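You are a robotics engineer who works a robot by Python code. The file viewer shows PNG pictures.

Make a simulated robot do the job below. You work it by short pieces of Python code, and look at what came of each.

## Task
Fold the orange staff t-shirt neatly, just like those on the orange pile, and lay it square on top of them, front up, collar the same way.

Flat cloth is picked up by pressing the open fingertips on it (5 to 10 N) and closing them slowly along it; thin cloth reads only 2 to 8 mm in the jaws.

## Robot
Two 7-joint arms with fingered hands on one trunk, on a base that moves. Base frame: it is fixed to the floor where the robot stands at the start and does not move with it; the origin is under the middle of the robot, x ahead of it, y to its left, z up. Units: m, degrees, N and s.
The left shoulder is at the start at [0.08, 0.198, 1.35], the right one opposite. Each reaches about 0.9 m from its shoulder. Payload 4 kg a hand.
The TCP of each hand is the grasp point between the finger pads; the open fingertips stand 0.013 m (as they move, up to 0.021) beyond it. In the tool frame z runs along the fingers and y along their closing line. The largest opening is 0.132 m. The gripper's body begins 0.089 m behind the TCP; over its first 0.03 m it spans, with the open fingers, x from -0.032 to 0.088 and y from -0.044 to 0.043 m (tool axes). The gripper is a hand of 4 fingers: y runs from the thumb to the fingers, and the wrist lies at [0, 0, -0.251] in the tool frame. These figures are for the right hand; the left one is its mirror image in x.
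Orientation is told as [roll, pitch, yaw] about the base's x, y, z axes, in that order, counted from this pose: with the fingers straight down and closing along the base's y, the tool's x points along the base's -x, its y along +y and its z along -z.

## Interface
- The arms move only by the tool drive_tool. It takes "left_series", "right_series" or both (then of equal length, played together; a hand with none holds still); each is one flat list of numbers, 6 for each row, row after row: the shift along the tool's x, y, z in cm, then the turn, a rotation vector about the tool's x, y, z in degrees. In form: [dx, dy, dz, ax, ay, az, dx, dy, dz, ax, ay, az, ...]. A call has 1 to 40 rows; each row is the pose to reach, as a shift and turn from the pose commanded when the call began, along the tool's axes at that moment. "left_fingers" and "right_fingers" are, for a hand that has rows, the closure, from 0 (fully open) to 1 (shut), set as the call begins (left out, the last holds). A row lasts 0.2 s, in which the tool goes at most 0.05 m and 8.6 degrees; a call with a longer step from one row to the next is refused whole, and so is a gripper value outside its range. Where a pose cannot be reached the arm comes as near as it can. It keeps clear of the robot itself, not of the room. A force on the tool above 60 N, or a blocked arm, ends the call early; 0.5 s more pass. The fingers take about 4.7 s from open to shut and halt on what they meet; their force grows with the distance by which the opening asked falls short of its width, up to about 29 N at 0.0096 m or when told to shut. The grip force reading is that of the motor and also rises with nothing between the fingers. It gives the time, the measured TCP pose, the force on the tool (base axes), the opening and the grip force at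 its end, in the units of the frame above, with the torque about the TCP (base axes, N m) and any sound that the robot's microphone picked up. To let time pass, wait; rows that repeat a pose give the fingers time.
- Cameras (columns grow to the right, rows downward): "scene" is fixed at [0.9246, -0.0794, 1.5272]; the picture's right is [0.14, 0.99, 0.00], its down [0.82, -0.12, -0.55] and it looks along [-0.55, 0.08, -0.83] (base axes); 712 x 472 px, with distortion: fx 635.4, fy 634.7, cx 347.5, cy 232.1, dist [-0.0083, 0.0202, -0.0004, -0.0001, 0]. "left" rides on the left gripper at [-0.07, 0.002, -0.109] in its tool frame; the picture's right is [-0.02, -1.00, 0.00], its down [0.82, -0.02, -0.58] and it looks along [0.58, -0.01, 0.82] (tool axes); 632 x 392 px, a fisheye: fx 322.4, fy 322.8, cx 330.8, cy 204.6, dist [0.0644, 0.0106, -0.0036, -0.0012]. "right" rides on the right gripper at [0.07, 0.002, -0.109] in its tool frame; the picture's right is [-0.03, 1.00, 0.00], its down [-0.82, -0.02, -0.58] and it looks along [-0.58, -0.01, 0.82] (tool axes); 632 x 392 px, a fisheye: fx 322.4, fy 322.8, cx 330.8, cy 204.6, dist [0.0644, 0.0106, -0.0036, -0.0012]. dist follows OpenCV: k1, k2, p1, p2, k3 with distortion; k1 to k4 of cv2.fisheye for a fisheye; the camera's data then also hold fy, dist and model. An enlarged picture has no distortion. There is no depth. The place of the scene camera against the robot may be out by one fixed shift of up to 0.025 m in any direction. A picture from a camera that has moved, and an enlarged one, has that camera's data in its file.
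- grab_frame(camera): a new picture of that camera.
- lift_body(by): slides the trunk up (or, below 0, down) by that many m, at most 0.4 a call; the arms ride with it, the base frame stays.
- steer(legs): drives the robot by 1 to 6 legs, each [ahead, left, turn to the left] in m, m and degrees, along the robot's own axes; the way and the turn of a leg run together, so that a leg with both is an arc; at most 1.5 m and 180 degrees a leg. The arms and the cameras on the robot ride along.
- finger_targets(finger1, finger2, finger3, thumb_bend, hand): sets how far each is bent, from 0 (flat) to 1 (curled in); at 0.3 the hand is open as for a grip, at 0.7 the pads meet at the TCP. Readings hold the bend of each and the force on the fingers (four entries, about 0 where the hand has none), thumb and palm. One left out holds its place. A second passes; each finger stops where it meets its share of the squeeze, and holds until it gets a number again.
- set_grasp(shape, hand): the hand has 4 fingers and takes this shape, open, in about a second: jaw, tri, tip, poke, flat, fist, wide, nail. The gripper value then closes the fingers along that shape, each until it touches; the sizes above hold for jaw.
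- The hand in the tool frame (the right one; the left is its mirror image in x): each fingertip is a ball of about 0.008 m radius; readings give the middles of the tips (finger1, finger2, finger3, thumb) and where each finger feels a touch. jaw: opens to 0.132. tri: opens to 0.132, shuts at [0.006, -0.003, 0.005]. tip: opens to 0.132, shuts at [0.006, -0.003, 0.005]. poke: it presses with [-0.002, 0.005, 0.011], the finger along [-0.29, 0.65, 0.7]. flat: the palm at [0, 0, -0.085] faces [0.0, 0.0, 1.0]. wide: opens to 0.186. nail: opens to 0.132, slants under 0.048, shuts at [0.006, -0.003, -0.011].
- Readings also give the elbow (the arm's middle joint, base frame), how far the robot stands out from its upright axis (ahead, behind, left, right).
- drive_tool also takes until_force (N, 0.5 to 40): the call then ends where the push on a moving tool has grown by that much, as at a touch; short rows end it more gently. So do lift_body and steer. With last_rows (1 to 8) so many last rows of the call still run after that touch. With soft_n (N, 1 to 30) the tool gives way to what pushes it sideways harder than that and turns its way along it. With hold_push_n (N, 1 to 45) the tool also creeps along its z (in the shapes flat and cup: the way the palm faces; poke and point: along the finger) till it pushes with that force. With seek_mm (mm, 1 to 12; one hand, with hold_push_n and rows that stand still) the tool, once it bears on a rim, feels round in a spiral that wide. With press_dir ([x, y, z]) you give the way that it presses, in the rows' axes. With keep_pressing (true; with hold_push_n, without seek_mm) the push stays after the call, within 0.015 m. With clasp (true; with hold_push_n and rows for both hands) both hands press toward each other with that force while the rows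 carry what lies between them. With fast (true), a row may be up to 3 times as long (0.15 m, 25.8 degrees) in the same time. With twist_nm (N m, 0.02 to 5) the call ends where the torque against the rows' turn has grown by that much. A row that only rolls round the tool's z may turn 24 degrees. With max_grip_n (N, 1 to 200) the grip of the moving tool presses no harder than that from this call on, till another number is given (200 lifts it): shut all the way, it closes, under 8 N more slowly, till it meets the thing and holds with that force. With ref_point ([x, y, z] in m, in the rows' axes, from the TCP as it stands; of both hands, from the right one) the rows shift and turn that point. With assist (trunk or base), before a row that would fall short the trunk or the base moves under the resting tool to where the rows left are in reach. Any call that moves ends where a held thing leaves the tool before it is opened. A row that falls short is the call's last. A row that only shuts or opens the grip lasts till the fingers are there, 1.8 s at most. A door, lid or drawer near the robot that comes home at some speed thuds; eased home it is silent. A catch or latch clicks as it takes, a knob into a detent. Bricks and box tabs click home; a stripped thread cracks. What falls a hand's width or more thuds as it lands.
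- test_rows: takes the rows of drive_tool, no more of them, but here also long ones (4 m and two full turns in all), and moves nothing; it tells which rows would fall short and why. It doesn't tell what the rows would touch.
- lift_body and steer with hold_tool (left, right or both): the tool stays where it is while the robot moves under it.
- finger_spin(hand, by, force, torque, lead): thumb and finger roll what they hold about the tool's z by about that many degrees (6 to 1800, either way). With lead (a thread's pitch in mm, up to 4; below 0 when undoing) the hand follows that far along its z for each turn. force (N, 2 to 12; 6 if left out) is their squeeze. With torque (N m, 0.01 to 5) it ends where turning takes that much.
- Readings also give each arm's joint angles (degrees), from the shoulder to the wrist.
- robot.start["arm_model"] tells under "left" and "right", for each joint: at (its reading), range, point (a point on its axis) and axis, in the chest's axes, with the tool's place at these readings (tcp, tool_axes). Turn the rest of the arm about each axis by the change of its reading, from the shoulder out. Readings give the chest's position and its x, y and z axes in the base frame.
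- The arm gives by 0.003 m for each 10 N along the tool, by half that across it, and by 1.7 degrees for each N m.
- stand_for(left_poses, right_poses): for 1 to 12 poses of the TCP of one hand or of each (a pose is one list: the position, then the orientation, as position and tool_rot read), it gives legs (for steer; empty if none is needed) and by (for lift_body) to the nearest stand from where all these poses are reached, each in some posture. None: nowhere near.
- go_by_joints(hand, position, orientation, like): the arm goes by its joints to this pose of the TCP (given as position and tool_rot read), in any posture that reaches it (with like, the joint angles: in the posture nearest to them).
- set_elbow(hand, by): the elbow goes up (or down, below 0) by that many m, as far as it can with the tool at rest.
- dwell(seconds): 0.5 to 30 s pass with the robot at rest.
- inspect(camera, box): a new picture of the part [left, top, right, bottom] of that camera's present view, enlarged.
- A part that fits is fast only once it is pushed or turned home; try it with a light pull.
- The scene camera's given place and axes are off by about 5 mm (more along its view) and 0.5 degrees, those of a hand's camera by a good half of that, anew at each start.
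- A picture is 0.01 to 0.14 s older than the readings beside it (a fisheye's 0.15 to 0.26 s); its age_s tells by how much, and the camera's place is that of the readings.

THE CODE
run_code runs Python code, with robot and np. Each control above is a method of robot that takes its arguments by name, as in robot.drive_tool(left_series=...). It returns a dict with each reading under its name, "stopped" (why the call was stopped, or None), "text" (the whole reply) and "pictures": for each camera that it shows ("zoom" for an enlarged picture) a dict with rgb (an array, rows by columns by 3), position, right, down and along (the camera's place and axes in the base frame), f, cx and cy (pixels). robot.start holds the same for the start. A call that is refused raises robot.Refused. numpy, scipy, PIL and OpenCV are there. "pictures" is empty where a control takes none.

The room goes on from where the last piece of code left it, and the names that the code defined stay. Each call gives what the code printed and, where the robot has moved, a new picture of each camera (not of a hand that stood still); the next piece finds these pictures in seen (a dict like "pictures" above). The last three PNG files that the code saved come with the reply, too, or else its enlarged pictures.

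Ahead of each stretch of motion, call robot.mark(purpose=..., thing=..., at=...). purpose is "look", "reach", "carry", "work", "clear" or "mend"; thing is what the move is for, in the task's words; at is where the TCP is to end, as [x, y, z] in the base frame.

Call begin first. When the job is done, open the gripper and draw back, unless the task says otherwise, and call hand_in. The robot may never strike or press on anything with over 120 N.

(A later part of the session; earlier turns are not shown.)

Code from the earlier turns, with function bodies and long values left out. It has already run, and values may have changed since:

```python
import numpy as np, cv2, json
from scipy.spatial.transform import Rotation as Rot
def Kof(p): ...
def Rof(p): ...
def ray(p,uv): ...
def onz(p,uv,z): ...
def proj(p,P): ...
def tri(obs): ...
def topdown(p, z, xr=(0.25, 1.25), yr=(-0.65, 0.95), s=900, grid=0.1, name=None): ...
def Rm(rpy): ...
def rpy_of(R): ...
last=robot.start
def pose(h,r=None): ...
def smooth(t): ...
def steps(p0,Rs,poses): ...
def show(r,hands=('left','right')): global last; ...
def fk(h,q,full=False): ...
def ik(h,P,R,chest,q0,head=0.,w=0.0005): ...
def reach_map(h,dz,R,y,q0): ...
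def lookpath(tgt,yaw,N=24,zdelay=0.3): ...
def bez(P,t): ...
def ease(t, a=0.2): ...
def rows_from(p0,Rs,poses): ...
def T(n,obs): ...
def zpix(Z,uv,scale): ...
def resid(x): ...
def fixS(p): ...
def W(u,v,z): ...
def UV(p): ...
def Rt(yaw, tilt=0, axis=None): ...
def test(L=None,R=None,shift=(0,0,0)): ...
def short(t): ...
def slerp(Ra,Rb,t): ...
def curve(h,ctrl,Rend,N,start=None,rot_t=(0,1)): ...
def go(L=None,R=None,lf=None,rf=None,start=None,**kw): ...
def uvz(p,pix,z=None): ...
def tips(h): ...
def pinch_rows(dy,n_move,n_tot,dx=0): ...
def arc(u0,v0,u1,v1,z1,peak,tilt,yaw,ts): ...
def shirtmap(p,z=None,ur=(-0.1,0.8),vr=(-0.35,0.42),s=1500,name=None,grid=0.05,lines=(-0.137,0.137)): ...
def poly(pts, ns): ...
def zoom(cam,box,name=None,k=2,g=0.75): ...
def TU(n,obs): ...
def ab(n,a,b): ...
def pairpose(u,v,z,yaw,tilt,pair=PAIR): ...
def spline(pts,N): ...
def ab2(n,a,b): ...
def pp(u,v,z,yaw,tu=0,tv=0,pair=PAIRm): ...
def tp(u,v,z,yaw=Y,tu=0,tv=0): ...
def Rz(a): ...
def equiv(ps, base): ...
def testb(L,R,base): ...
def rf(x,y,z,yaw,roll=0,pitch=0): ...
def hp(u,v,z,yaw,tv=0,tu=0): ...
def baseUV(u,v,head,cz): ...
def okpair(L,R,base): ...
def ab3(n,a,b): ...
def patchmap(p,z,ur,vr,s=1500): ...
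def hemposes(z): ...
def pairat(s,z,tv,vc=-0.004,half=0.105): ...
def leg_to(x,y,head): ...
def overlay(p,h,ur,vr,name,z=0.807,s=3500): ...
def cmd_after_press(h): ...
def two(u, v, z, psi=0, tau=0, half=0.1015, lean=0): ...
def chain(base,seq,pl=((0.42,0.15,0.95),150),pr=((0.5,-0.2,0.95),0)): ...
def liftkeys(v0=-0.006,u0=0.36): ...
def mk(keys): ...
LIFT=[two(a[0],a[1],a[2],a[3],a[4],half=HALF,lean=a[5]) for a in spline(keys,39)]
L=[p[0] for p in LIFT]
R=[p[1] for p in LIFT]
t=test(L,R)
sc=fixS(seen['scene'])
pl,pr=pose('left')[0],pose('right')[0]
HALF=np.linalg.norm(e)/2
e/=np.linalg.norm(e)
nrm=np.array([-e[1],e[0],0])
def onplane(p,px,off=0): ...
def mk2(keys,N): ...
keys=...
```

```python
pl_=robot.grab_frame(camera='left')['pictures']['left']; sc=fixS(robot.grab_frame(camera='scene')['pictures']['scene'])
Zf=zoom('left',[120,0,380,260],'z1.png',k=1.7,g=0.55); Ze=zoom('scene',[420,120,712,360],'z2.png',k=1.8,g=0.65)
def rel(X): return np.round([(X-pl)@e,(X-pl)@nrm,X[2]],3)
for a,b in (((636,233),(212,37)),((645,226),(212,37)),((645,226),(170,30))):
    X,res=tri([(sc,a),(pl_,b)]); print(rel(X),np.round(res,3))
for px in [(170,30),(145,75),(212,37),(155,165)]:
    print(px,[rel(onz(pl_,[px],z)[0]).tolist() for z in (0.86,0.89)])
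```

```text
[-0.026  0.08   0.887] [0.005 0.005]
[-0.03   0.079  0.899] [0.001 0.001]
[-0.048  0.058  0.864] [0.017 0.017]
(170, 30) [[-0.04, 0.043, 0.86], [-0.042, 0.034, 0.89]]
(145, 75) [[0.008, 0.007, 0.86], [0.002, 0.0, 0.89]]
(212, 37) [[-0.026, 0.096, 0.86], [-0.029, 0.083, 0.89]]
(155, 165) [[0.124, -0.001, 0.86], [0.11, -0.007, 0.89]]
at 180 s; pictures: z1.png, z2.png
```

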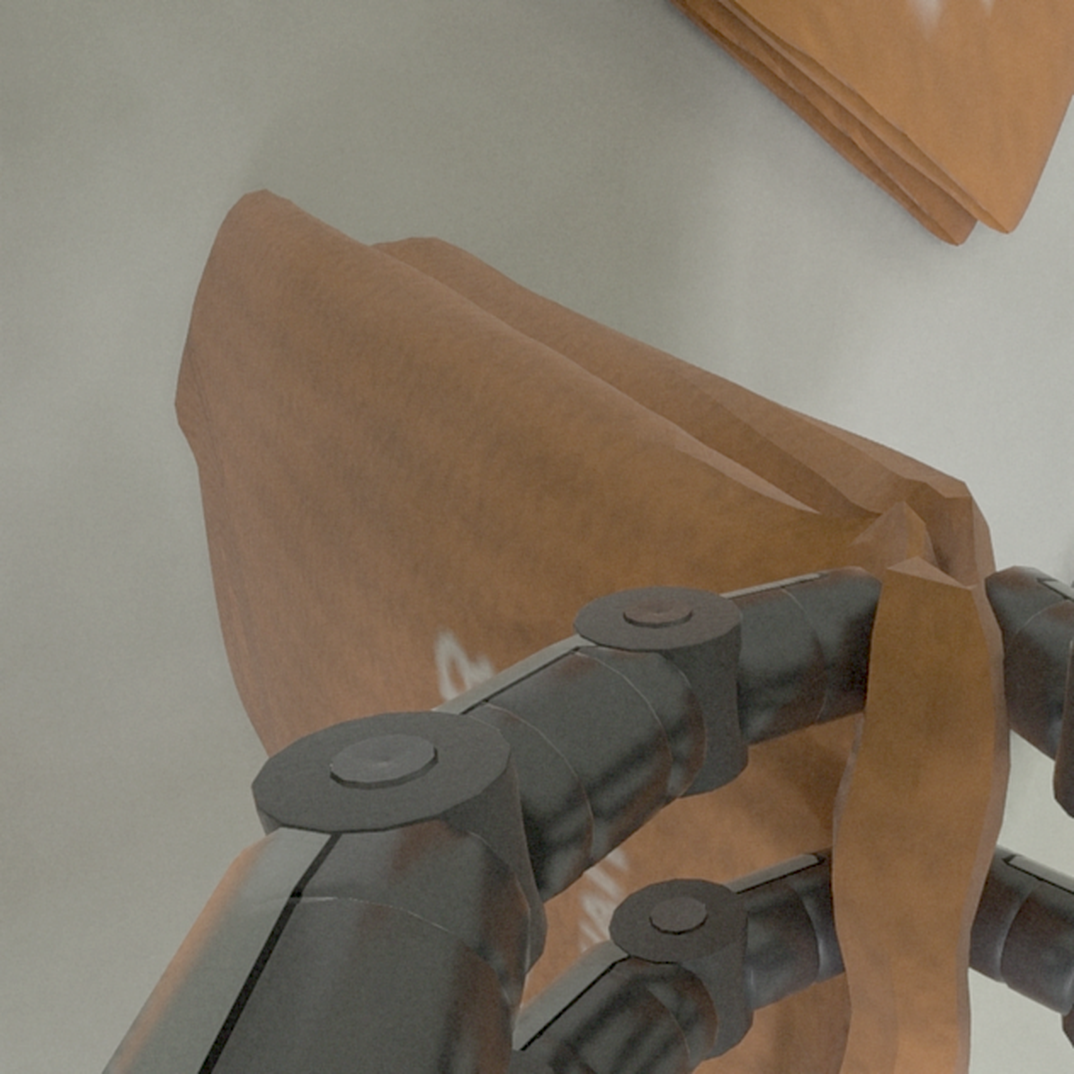

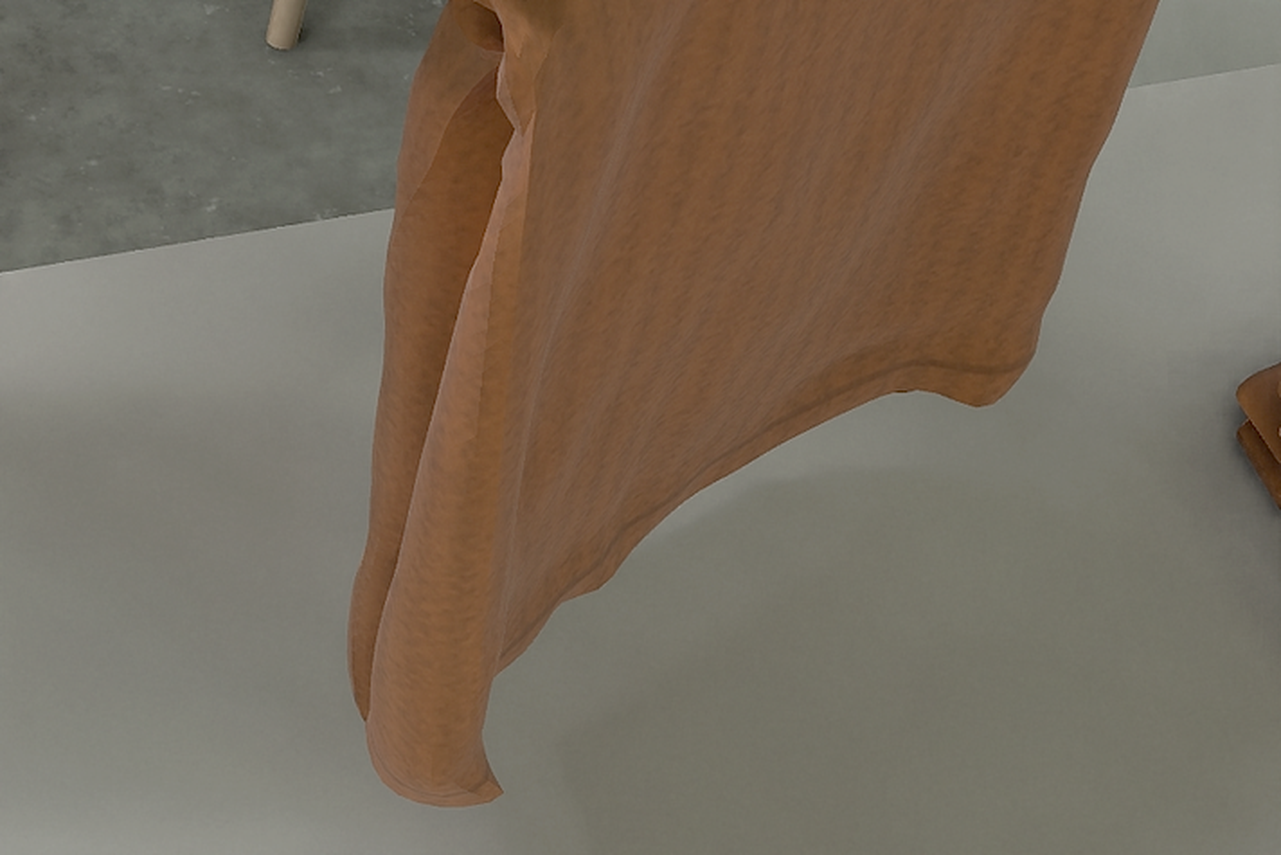

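```python
def arrival(ub,vb,hd):
    b0=baseUV(ub,vb,hd,last['chest position'][2]); A=Rz(hd-last['robot x, y, heading'][2])
    c=np.array(b0[:2]+(0,))+A@((pl+pr)/2-np.array(list(last['chest position'][:2])+[0]))
    return b0,UV(c),-63.8+hd-last['robot x, y, heading'][2]
b0,cu,ps=arrival(0.768,-0.675,7); print(np.round(b0,3),np.round(cu,3),ps)
def keysA(cu,ps): return [(cu[0],cu[1],1.184,ps,43,0),(0.925,-0.252,1.135,-88.2,35,7),(0.930,-0.205,1.105,-88.7,28,9),(0.932,-0.13,1.072,-88.7,20,9),(0.934,-0.055,1.018,-88.7,12,9)]
P=mk2(keysA(cu,ps),20); print('A',short(testb([p[0] for p in P],[p[1] for p in P],b0))[:300])
keysB=[(0.934,-0.055,1.018,-88.7,12,9),(0.936,0.01,0.96,-88.7,0,9),(0.938,0.07,0.905,-88.7,-13,9),(0.940,0.125,0.862,-88.7,-25,9)]
for vb,cz in ((-0.42,1.41),(-0.39,1.41),(-0.37,1.41),(-0.41,1.36),(-0.39,1.36)):
    b1=baseUV(0.775,vb,7,cz)
    # emulate the base sliding in under the resting hands, then the rest
    pre=[equiv([q],baseUV(0.77,-0.675+(vb+0.675)*s,7,1.41+(cz-1.41)*s))[0] for s in (0,0.33,0.66) for q in [P[-1][0]]]
    preR=[equiv([q],baseUV(0.77,-0.675+(vb+0.675)*s,7,1.41+(cz-1.41)*s))[0] for s in (0,0.33,0.66) for q in [P[-1][1]]]
    Q=[P[-1]]+mk2(keysB,8)
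    print(vb,cz,short(test(equiv([p[0] for p in P[::3]],b0)+pre+equiv([q[0] for q in Q],b1),equiv([p[1] for p in P[::3]],b0)+preR+equiv([q[1] for q in Q],b1)))[:300])
```

```text
[0.016 0.398 7.    1.41 ] [ 0.903 -0.274  1.184] -86.6
A OK
-0.42 1.41 left row 19 (row 19: the arm is stretched; short by 0.011 m and 2.0 degrees; the last pose is in reach with the trunk moved by -0.05 m | right row 18, 19 (row 18: joint 5 at its end (1 is at the shoulder); short by 0.008 m and 1.0 degrees; the last pose is in reach with the trunk moved by -0.1 m
-0.39 1.41 right row 19 (row 19: the arm is stretched; short by 0.009 m and 1.0 degrees; the last pose is in reach with the trunk moved by -0.05 m
-0.37 1.41 OK
-0.41 1.36 right row 19 (row 19: the arm is stretched; short by 0.005 m and 1.0 degrees; the last pose is in reach with the trunk moved by -0.05 m
-0.39 1.36 OK
at 180 s; pictures: scene
```

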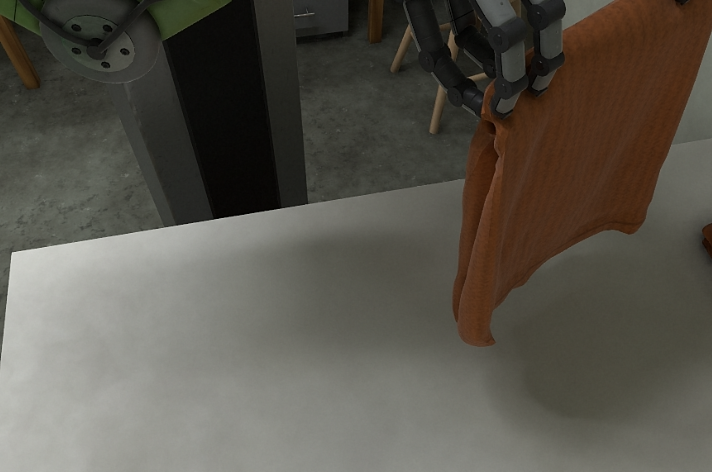

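```python
lg=leg_to(b0[0],b0[1],7); print(lg)
robot.mark(purpose='carry',thing='folded orange t-shirt',at=W(0.836,0.125,0.862).round(3).tolist())
r=robot.steer(legs=[lg]); show(r); print(r['stands out'])
print(np.round(UV(last['chest position']),4),np.round(UV(pose('left')[0]),4),np.round(UV(pose('right')[0]),4))
shirtmap(robot.grab_frame(camera='left')['pictures']['left'],z=0.832,ur=(0.6,1.25),vr=(-0.42,0.22),name='t1.png',lines=())
shirtmap(robot.grab_frame(camera='right')['pictures']['right'],z=0.832,ur=(0.6,1.25),vr=(-0.42,0.22),name='t2.png',lines=());
```

```text
[-0.055, 0.5747, -22.8]
t 183.9 stopped None
left [0.3912, 0.6724, 1.1837] [-42.9, 1.6, 99.7] F [-0.9, 1.3, 1.9] gap 0.0101 grip 29.2 ff [0.0, 0.0, 0.0, 0.0, 0.1, 0.0] q [6.1, -53.7, 66.8, 128.1, 141.7, 121.8, -43.2]
right [0.4193, 0.4648, 1.1841] [43.3, -1.2, -81.5] F [0.2, 0.8, -0.7] gap 0.0031 grip 28.3 ff [0.1, 0.1, 0.1, 0.0, 0.1, 0.0] q [-52.7, -30.9, 66.7, 106.2, 91.5, 139.2, 156.2]
base [0.0125, 0.4017, 7.3] chest [0.015, 0.406, 1.4081]
[0.44, 0.28, 0.31, 0.35]
[ 0.7759 -0.6755  1.4081] [ 1.0192 -0.284   1.1837] [ 0.8102 -0.2684  1.1841]
at 185 s; pictures: scene, right, left, t1.png, t2.png
```

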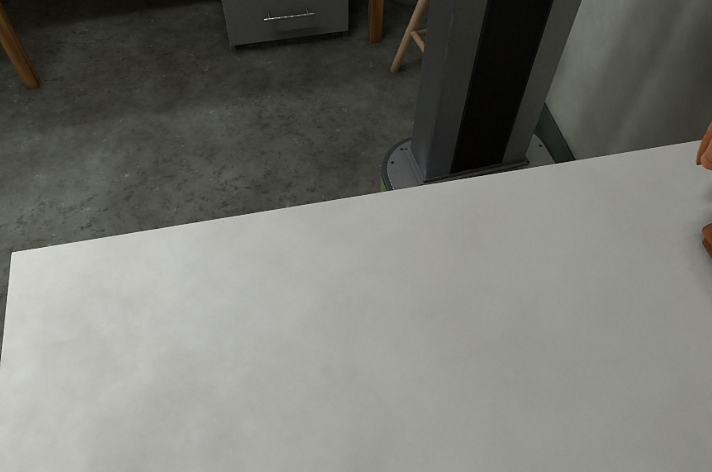

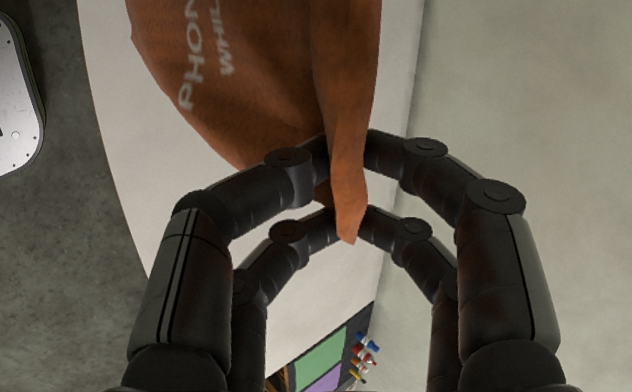

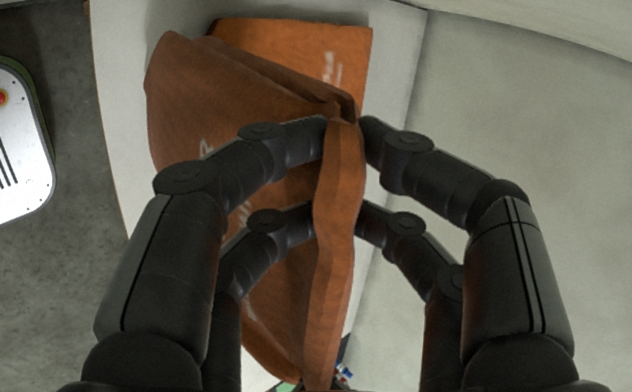

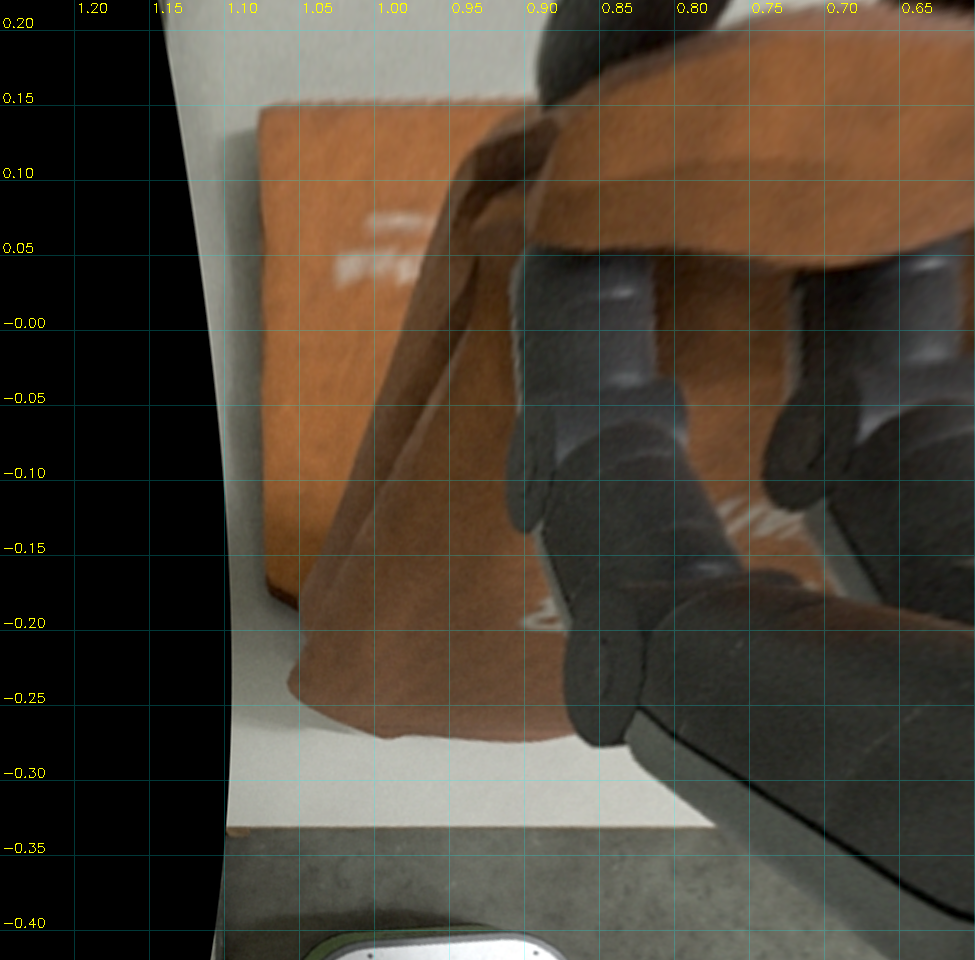

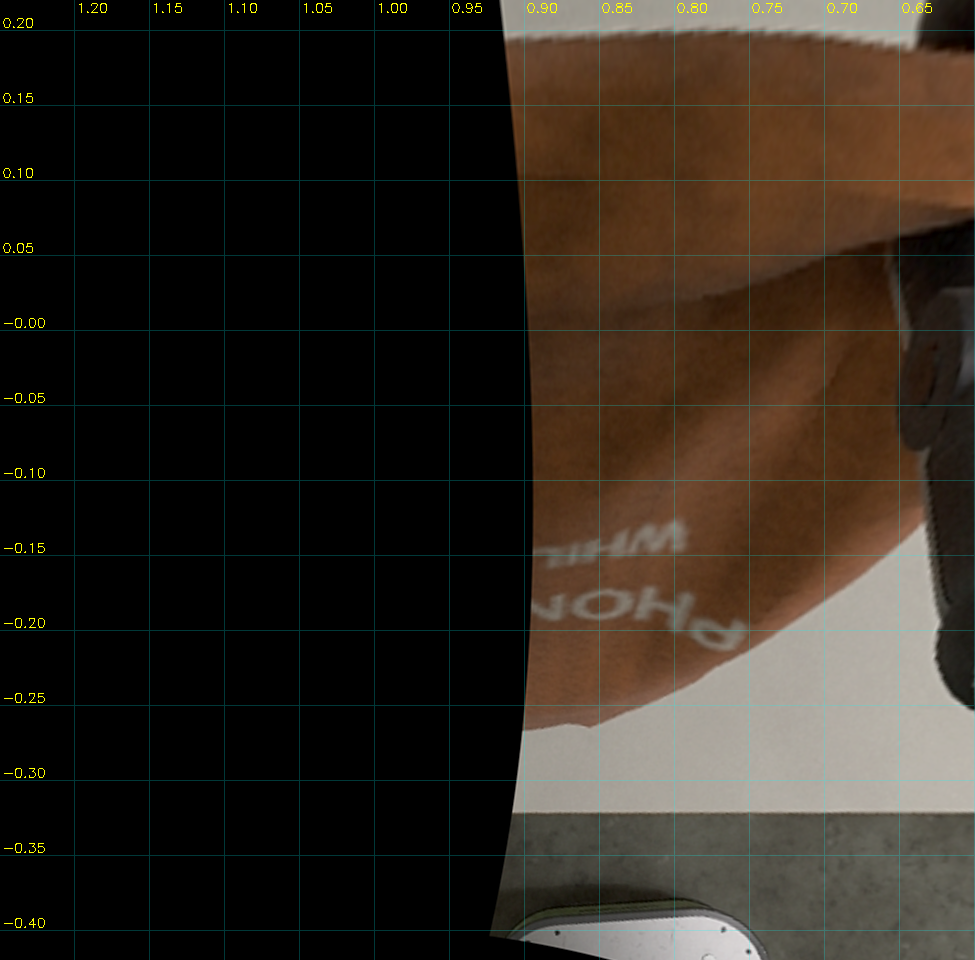

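```python
print(keysB)
for h in ('left','right'):
    p,R=pose(h); print(h,UV(p),p)
print(last.keys())
print(last['text'])
from PIL import Image
for c in ('scene','left','right'):
    r=robot.grab_frame(camera=c)
    Image.fromarray(r['pictures'][c]['rgb']).save(f'cur_{c}.png')
```

```text
[(0.934, -0.055, 1.018, -88.7, 12, 9), (0.936, 0.01, 0.96, -88.7, 0, 9), (0.938, 0.07, 0.905, -88.7, -13, 9), (0.94, 0.125, 0.862, -88.7, -25, 9)]
left [ 1.01915563 -0.283979    1.1837    ] [0.3912 0.6724 1.1837]
right [ 0.81024088 -0.26842277  1.1841    ] [0.4193 0.4648 1.1841]
dict_keys(['stopped', 'text', 'time', 'left_position', 'left_tool_rot', 'left_contact_force', 'left_torque', 'left_finger_gap', 'left_grasp_force', 'left_shape', 'left_bend', 'left_finger forces', 'left_fingertips', 'left_joint angles', 'left_elbow', 'right_position', 'right_tool_rot', 'right_contact_force', 'right_torque', 'right_finger_gap', 'right_grasp_force', 'right_shape', 'right_bend', 'right_finger forces', 'right_fingertips', 'right_joint angles', 'right_elbow', 'trunk travel left (down, up)', 'robot x, y, heading', 'stands out', 'chest position', 'chest axes', 'pictures', 'arm_model', "left joints allow a turn about the tool's z of", "right joints allow a turn about the tool's z of", 'left_mean force', 'right_mean force', 'cut short', 'stops so far', 'stopped in row 24 (left hand)'])
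time: 183.9
left_position: [0.3912, 0.6724, 1.1837]
left_tool_rot: [-42.9, 1.6, 99.7]
left_contact_force: [-0.9, 1.3, 1.9]
left_torque: [-0.5, 0.17, -0.02]
left_finger_gap: 0.0101
left_grasp_force: 29.2
left_shape: tip
left_bend: [0.71, 0.71, 0.68, 0.66]
left_finger forces: [0.0, 0.0, 0.0, 0.0, 0.1, 0.0]
left_fingertips: [[-0.0184, 0.0056, 0.0034], [0.0177, 0.0062, 0.003], [0.0181, -0.0136, 0.0033], [-0.019, -0.013, 0.0032]]
left_joint angles: [6.1, -53.7, 66.8, 128.1, 141.7, 121.8, -43.2]
left_elbow: [0.008, 0.594, 1.153]
right_position: [0.4193, 0.4648, 1.1841]
right_tool_rot: [43.3, -1.2, -81.5]
right_contact_force: [0.2, 0.8, -0.7]
right_torque: [0.06, -0.1, 0.4]
right_finger_gap: 0.0031
right_grasp_force: 28.3
right_shape: jaw
right_bend: [0.67, 0.67, 0.72, 0.72]
right_finger forces: [0.1, 0.1, 0.1, 0.0, 0.1, 0.0]
right_fingertips: [[0.0183, 0.0146, 0.0053], [-0.0177, 0.014, 0.0054], [-0.0183, -0.0034, 0.0035], [0.0167, -0.0044, 0.0038]]
right_joint angles: [-52.7, -30.9, 66.7, 106.2, 91.5, 139.2, 156.2]
right_elbow: [0.14, 0.252, 1.149]
trunk travel left (down, up): [-0.818, 0.022]
robot x, y, heading: [0.0125, 0.4017, 7.3]
stands out: [0.44, 0.28, 0.31, 0.35]
chest position: [0.015, 0.406, 1.4081]
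chest axes: [[0.9917, 0.1284, -0.0008], [-0.1284, 0.9917, -0.003], [0.0004, 0.003, 1.0]]
stops so far: 1
at 185 s; pictures: cur_scene.png, cur_left.png, cur_right.png
```

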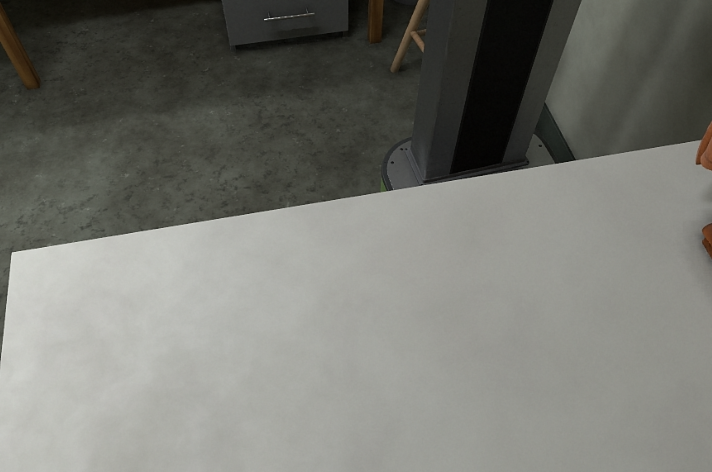

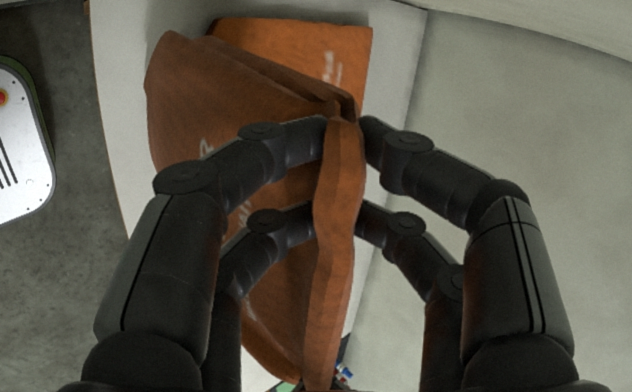

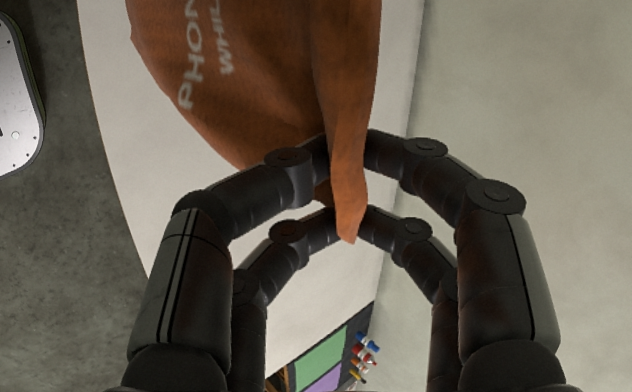

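```python
pl,Rl=pose('left'); pr,Rr=pose('right')
cu=(UV(pl)+UV(pr))/2
d=UV(pl)-UV(pr)
print(cu,d, np.degrees(np.arctan2(d[1],d[0])))
kA=keysA(cu,-85.7); print(kA)
LA,RA=mk2(kA,20)
from scipy.spatial.transform import Rotation as Rot
print(UV(LA[0][0]),UV(RA[0][0]), Rot.from_matrix(Rl.T@LA[0][1]).as_rotvec(degrees=True), Rot.from_matrix(Rr.T@RA[0][1]).as_rotvec(degrees=True))
for a,b in zip(LA,RA): print(np.round(UV(a[0]),3),np.round(UV(b[0]),3))
t=test(LA,RA); print(t if not isinstance(t,dict) else t['text'])
```

```text
[ 0.91469825 -0.27620089  1.1839    ] [ 0.20891475 -0.01555623 -0.0004    ] -4.258504618910921
[(np.float64(0.914698254668038), np.float64(-0.276200888371991), 1.184, -85.7, 43, 0), (0.925, -0.252, 1.135, -88.2, 35, 7), (0.93, -0.205, 1.105, -88.7, 28, 9), (0.932, -0.13, 1.072, -88.7, 20, 9), (0.934, -0.055, 1.018, -88.7, 12, 9)]
Traceback (most recent call last):
  File "code86", line 6, in <module>
    LA,RA=mk2(kA,20)
    ^^^^^
ValueError: too many values to unpack (expected 2)
at 185 s; pictures: none, as the robot has not moved
```

```python
o=mk2(kA,20)
print(type(o),len(o),[type(x) for x in o][:4],[len(x) for x in o][:4])
import dis
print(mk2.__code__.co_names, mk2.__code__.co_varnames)
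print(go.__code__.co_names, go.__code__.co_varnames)
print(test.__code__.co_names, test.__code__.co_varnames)
print(o[0][0] if len(o)==3 else o[0])
print(o[-1][0])
```

```text
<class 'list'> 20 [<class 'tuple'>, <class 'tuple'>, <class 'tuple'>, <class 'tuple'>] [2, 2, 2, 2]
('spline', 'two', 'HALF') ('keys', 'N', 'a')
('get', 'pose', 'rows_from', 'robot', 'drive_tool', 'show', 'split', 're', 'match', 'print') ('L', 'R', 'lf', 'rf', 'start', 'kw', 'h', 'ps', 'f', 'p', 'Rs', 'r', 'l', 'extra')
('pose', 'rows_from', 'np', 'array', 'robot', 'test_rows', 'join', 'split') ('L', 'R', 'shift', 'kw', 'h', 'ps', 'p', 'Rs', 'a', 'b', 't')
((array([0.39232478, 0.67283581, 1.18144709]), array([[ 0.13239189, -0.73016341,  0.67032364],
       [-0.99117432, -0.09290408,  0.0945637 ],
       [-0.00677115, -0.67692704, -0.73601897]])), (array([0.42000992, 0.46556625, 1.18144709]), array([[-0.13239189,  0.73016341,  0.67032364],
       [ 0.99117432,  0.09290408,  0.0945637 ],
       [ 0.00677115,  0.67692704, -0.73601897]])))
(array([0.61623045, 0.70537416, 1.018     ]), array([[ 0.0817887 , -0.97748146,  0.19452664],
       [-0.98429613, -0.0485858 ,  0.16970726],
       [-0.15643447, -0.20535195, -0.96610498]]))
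at 185 s; pictures: none, as the robot has not moved
```

```python
from scipy.spatial.transform import Rotation as Rot
LA=[x[0] for x in o]; RA=[x[1] for x in o]
print(Rot.from_matrix(Rl.T@LA[0][1]).as_rotvec(degrees=True), Rot.from_matrix(Rr.T@RA[0][1]).as_rotvec(degrees=True))
for a,b in zip(LA,RA): print(np.round(UV(a[0]),3),np.round(UV(b[0]),3))
t=test(LA,RA); print(t)
```

```text
[-0.31688197 -0.03947442  2.88547347] [0.70107916 0.55443564 1.73488434]
[ 1.02  -0.283  1.181] [ 0.811 -0.268  1.181]
[ 1.021 -0.279  1.174] [ 0.813 -0.266  1.174]
[ 1.024 -0.273  1.162] [ 0.815 -0.262  1.162]
[ 1.026 -0.267  1.151] [ 0.817 -0.258  1.151]
[ 1.028 -0.26   1.141] [ 0.819 -0.252  1.141]
[ 1.03  -0.252  1.132] [ 0.821 -0.246  1.132]
[ 1.032 -0.243  1.124] [ 0.823 -0.238  1.124]
[ 1.033 -0.233  1.117] [ 0.824 -0.228  1.117]
[ 1.034 -0.221  1.111] [ 0.825 -0.216  1.111]
[ 1.035 -0.207  1.105] [ 0.825 -0.203  1.105]
[ 1.035 -0.192  1.099] [ 0.826 -0.187  1.099]
[ 1.036 -0.175  1.092] [ 0.827 -0.17   1.092]
[ 1.036 -0.157  1.085] [ 0.827 -0.153  1.085]
[ 1.036 -0.14   1.076] [ 0.827 -0.135  1.076]
[ 1.037 -0.122  1.066] [ 0.828 -0.117  1.066]
[ 1.037 -0.104  1.054] [ 0.828 -0.1    1.054]
[ 1.038 -0.088  1.042] [ 0.829 -0.083  1.042]
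[ 1.038 -0.071  1.029] [ 0.829 -0.067  1.029]
[ 1.038 -0.061  1.021] [ 0.829 -0.056  1.021]
[ 1.039 -0.057  1.018] [ 0.829 -0.053  1.018]
every row is in reach
at 185 s; pictures: scene
```

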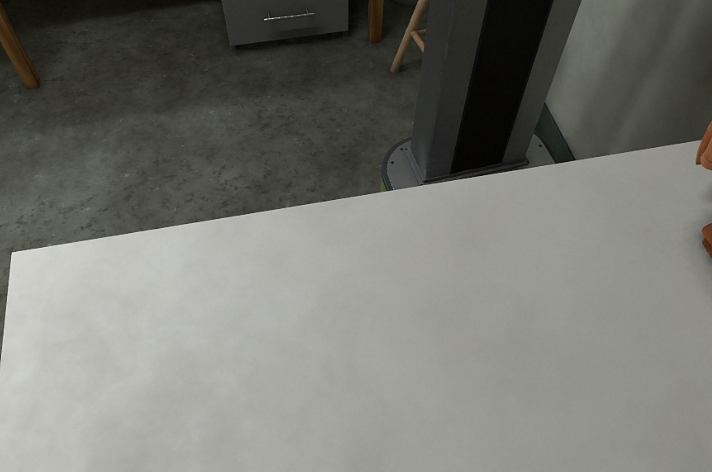

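```python
robot.mark(purpose='carry',thing='folded orange staff t-shirt onto the orange pile',at=[float(x) for x in W(0.836,0.125,0.862)])
r=go(LA[:11],RA[:11])
zoom('scene',[592,80,712,300],name='z_scene.png',k=3)
for c in ('left','right'):
    rr=robot.grab_frame(camera=c)
    im=rr['pictures'][c]['rgb'].astype(float)/255
    Image.fromarray((im**0.7*255).astype(np.uint8)).resize((1264,784),Image.LANCZOS).save(f'cur_{c}.png')
```

```text
t 187.7 stopped None
left [0.4823, 0.6912, 1.099] [-26.3, -9.0, 94.9] F [-0.9, -0.9, 1.4] gap 0.0099 grip 29.1 ff [0.1, 0.0, 0.0, 0.1, 0.1, 0.0] q [-0.2, -31.7, 71.1, 89.6, 127.3, 127.5, -53.0]
right [0.4996, 0.4836, 1.0985] [26.4, 9.1, -85.5] F [1.5, 1.3, -0.5] gap 0.0031 grip 29.5 ff [0.0, 0.0, 0.0, 0.1, 0.1, 0.0] q [-32.2, -10.9, 50.8, 93.6, 120.9, 135.5, 162.2]
base [0.0122, 0.4018, 7.8] chest [0.0166, 0.4023, 1.4079]
["left joints allow a turn about the tool's z of: [130.0, -250.0]", "right joints allow a turn about the tool's z of: [20.0, -350.0]", 'stops so far: 1']
at 188 s; pictures: scene, right, left, cur_left.png, cur_right.png
```

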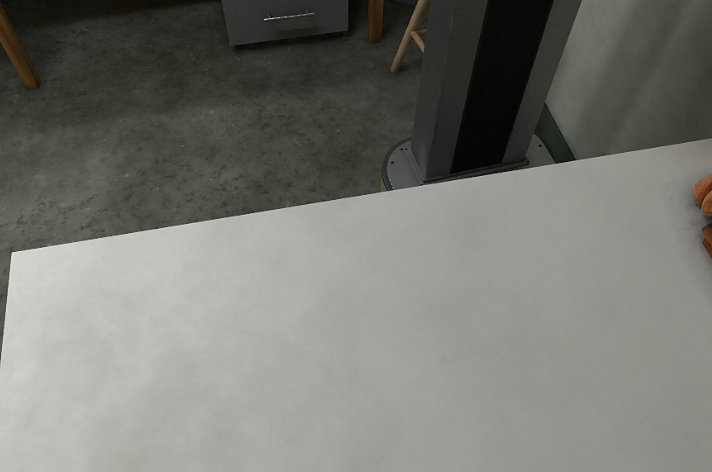

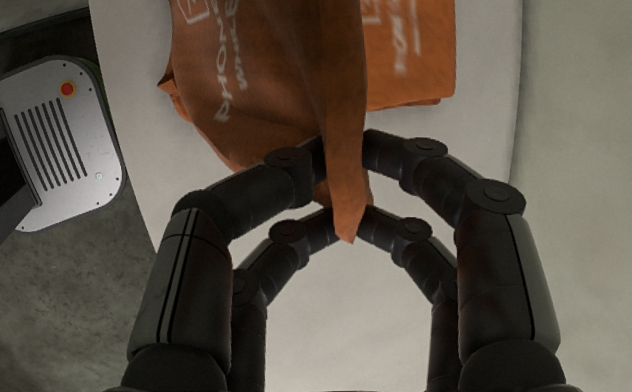

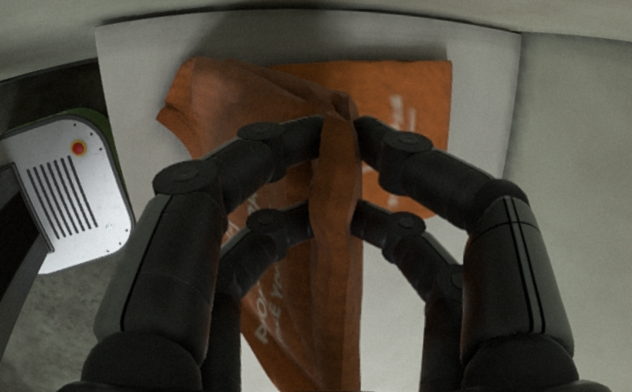

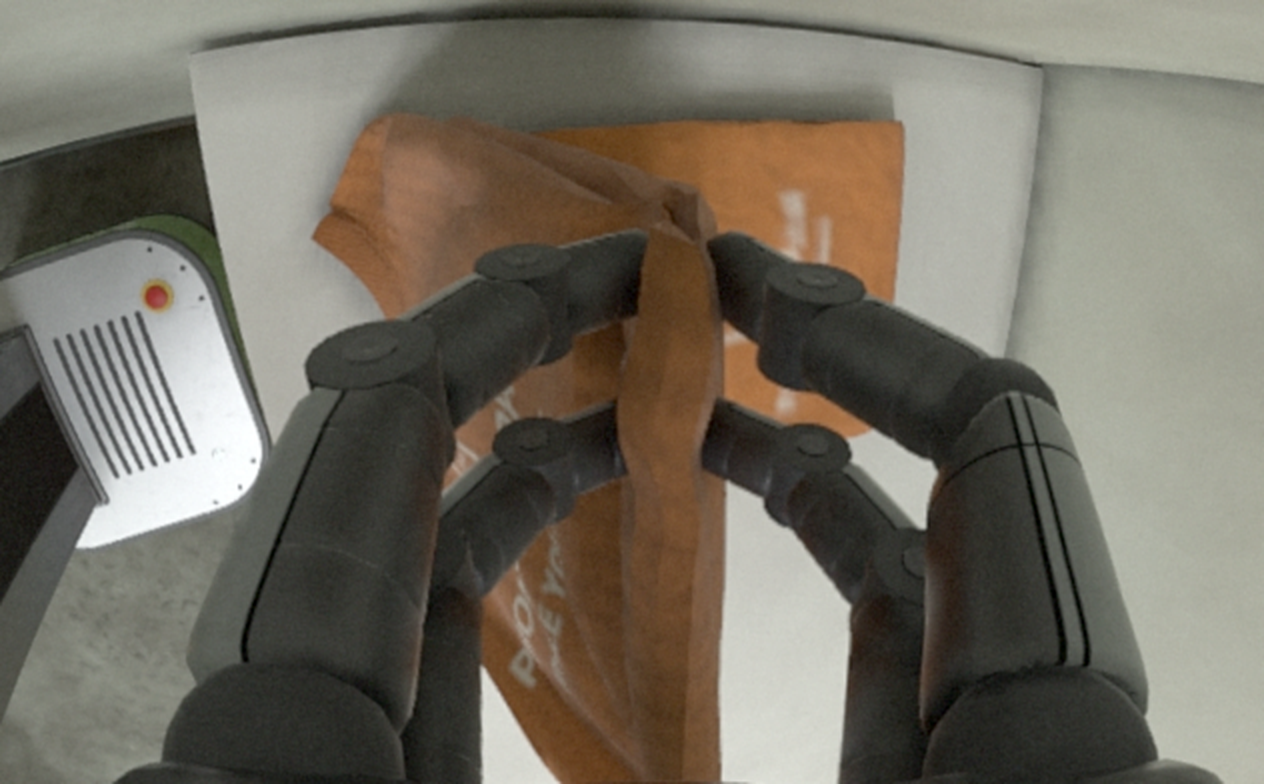

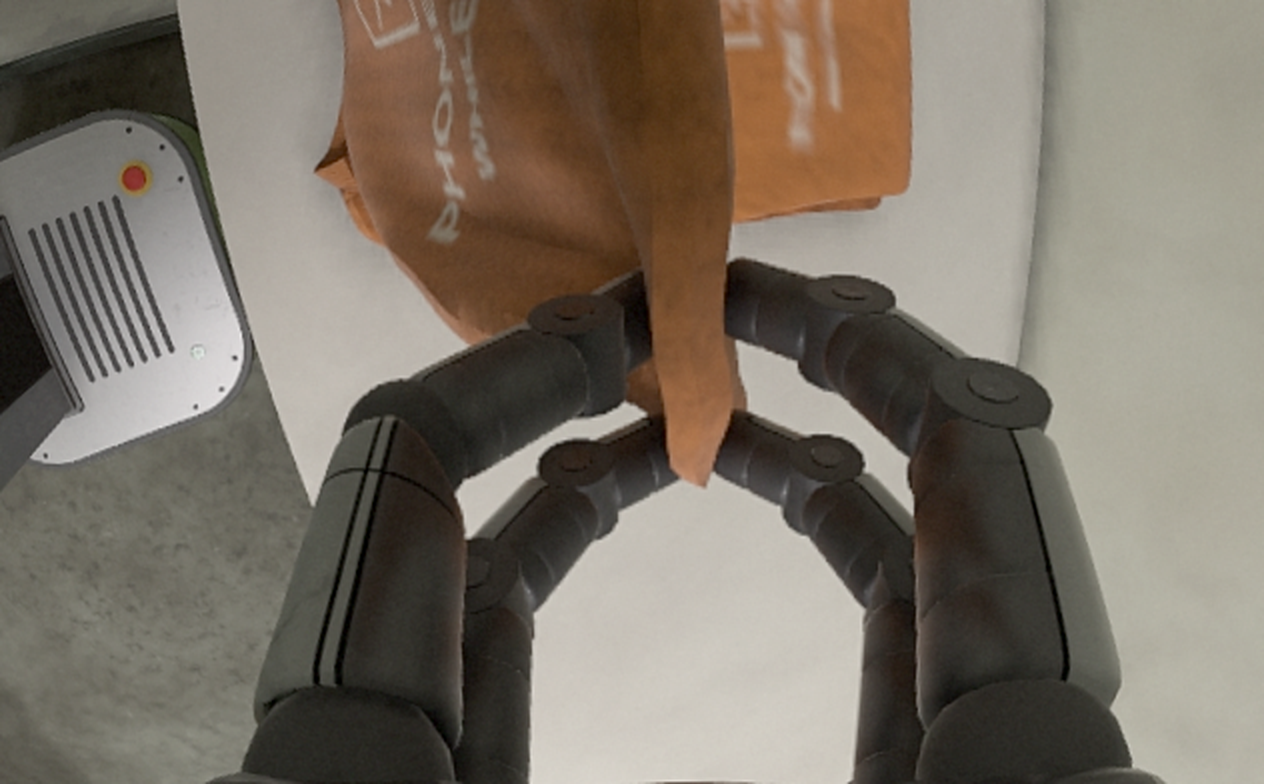

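```python
PL=robot.grab_frame(camera='left')['pictures']['left']; PR=robot.grab_frame(camera='right')['pictures']['right']
for z in (0.80,0.82,0.84,0.86):
    print(z,'L collar tip',np.round(uvz(PL,(157.5,118),z),3),'L shoulder',np.round(uvz(PL,(192,58),z),3),'R collar tip',np.round(uvz(PR,(157.5,85.5),z),3),'pile far-left',np.round(uvz(PL,(451.5,61),z),3),'pile far-right',np.round(uvz(PR,(454,96),z),3))
zoom('scene',[632,140,712,290],name='z_scene.png',k=3)
zoom('left',[130,30,290,170],name='z_left.png',k=2)
zoom('right',[130,30,290,190],name='z_right.png',k=2)
```

```text
0.8 L collar tip [[ 1.028 -0.271]] L shoulder [[ 1.091 -0.222]] R collar tip [[ 0.867 -0.26 ]] pile far-left [[1.076 0.185]] pile far-right [[0.794 0.196]]
0.82 L collar tip [[ 1.031 -0.27 ]] L shoulder [[ 1.091 -0.223]] R collar tip [[ 0.867 -0.259]] pile far-left [[1.077 0.164]] pile far-right [[0.798 0.175]]
0.84 L collar tip [[ 1.034 -0.268]] L shoulder [[ 1.091 -0.224]] R collar tip [[ 0.868 -0.258]] pile far-left [[1.077 0.143]] pile far-right [[0.802 0.154]]
0.86 L collar tip [[ 1.037 -0.267]] L shoulder [[ 1.09  -0.225]] R collar tip [[ 0.868 -0.256]] pile far-left [[1.078 0.122]] pile far-right [[0.806 0.133]]
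at 188 s; pictures: z_left.png, z_right.png
```

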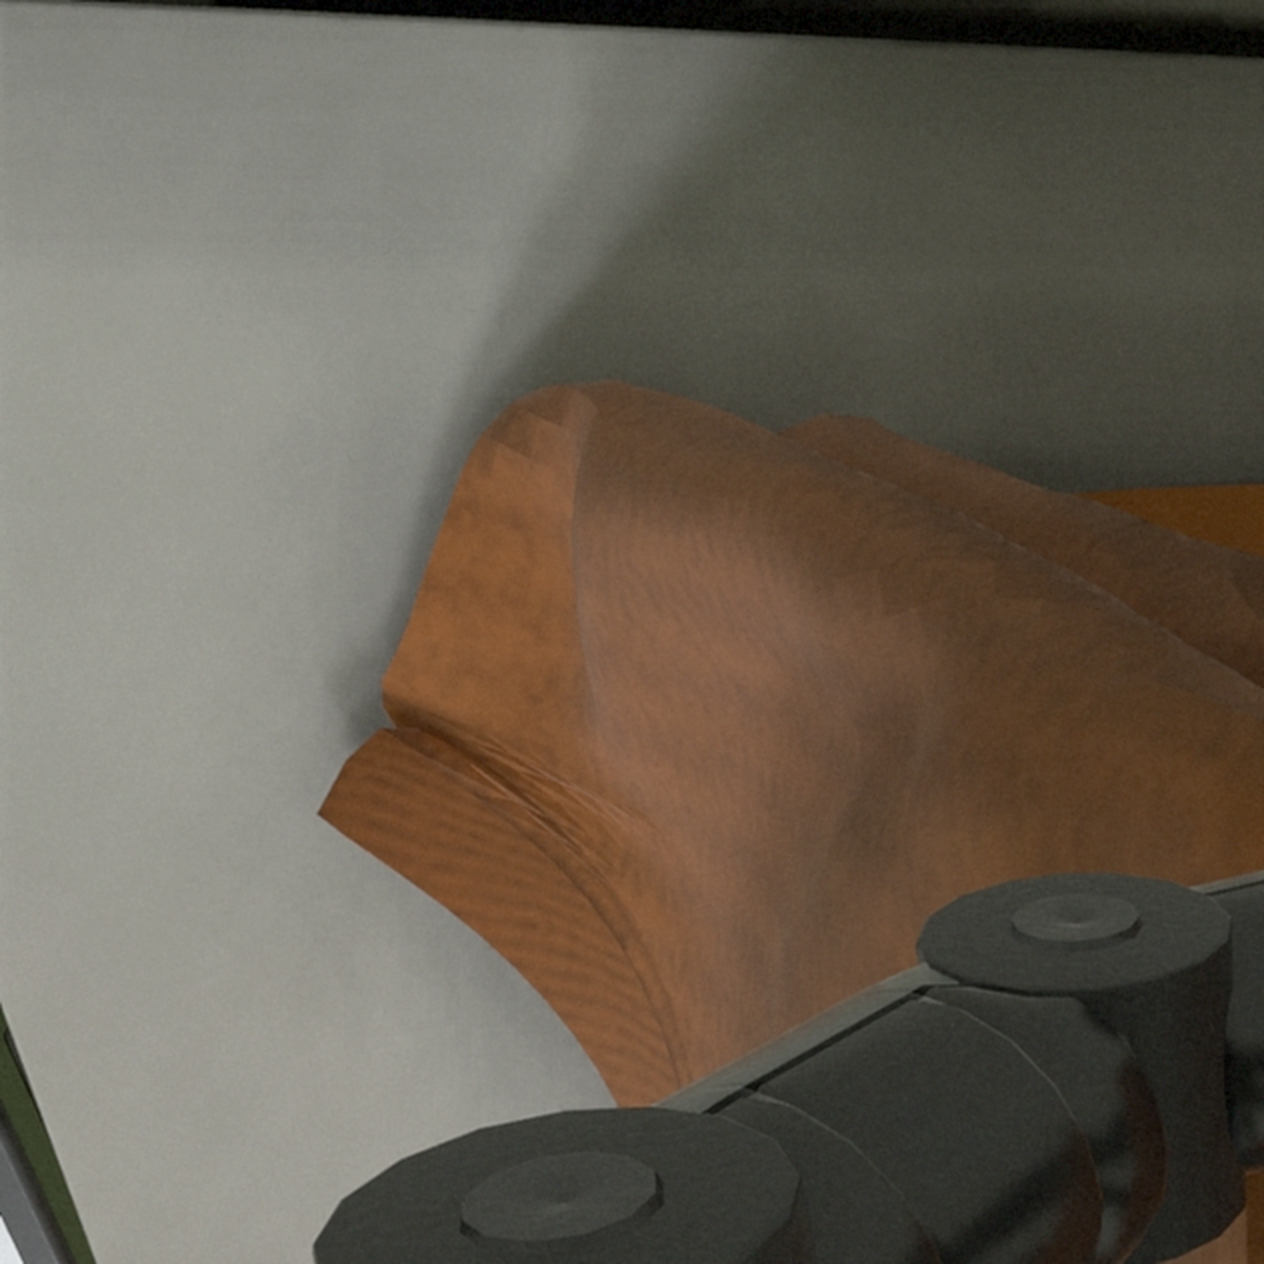

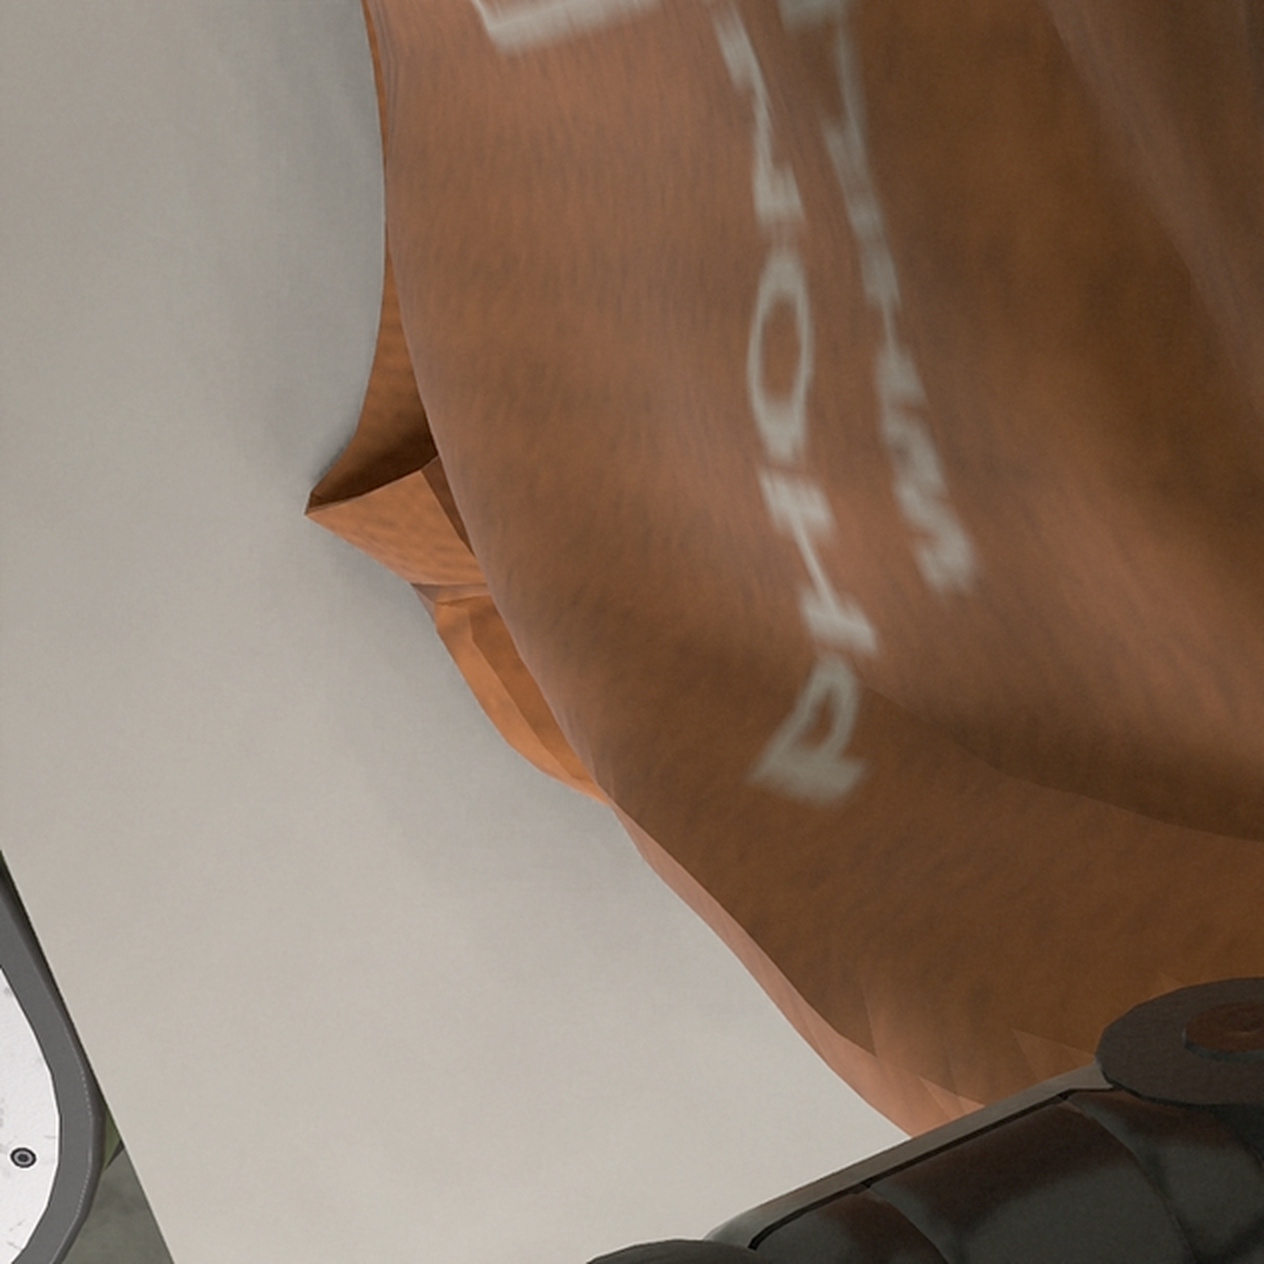

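```python
kA2=[(0.9305,-0.1895,1.099,-88.7,26.3,9),(0.922,-0.13,1.072,-88.7,20,9),(0.922,-0.055,1.018,-88.7,12,9)]
o=mk2(kA2,10)
LA2=[x[0] for x in o]; RA2=[x[1] for x in o]
for a,b in zip(LA2,RA2): print(np.round(UV(a[0]),3),np.round(UV(b[0]),3))
t=test(LA2,RA2); print(t)
def look2(g=0.7):
    global PL,PR
    PL=robot.grab_frame(camera='left')['pictures']['left']; PR=robot.grab_frame(camera='right')['pictures']['right']
    for c,P in (('left',PL),('right',PR)):
        im=P['rgb'].astype(float)/255
        Image.fromarray((im**g*255).astype(np.uint8)).resize((1264,784),Image.LANCZOS).save(f'cur_{c}.png')
if 'every row' in t:
    r=go(LA2,RA2)
    look2()
```

```text
[ 1.034 -0.187  1.097] [ 0.825 -0.182  1.097]
[ 1.032 -0.174  1.092] [ 0.823 -0.169  1.092]
[ 1.03  -0.161  1.087] [ 0.821 -0.156  1.087]
[ 1.028 -0.147  1.08 ] [ 0.819 -0.142  1.08 ]
[ 1.027 -0.132  1.072] [ 0.817 -0.128  1.072]
[ 1.026 -0.117  1.062] [ 0.817 -0.112  1.062]
[ 1.026 -0.1    1.05 ] [ 0.817 -0.095  1.05 ]
[ 1.026 -0.082  1.037] [ 0.817 -0.078  1.037]
[ 1.026 -0.065  1.024] [ 0.817 -0.06   1.024]
[ 1.027 -0.057  1.018] [ 0.817 -0.053  1.018]
every row is in reach
t 190.9 stopped None
left [0.6175, 0.6938, 1.0177] [-12.1, -9.2, 94.8] F [-0.5, -0.3, 1.0] gap 0.0099 grip 29.0 ff [0.1, 0.0, 0.0, 0.1, 0.0, 0.0] q [-2.6, 11.6, 49.3, 48.8, 130.0, 120.0, -44.0]
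right [0.6338, 0.4851, 1.0175] [11.9, 9.0, -85.1] F [1.5, 1.5, -1.0] gap 0.0031 grip 29.0 ff [0.0, 0.0, 0.0, 0.1, 0.0, 0.0] q [-18.6, 22.6, 29.0, 61.1, 142.1, 121.6, 161.3]
base [0.0122, 0.4018, 7.8] chest [0.019, 0.4026, 1.4079]
["left joints allow a turn about the tool's z of: [140.0, -220.0]", "right joints allow a turn about the tool's z of: [10.0, -340.0]", 'stops so far: 1']
at 191 s; pictures: scene, right, left, cur_left.png, cur_right.png
```

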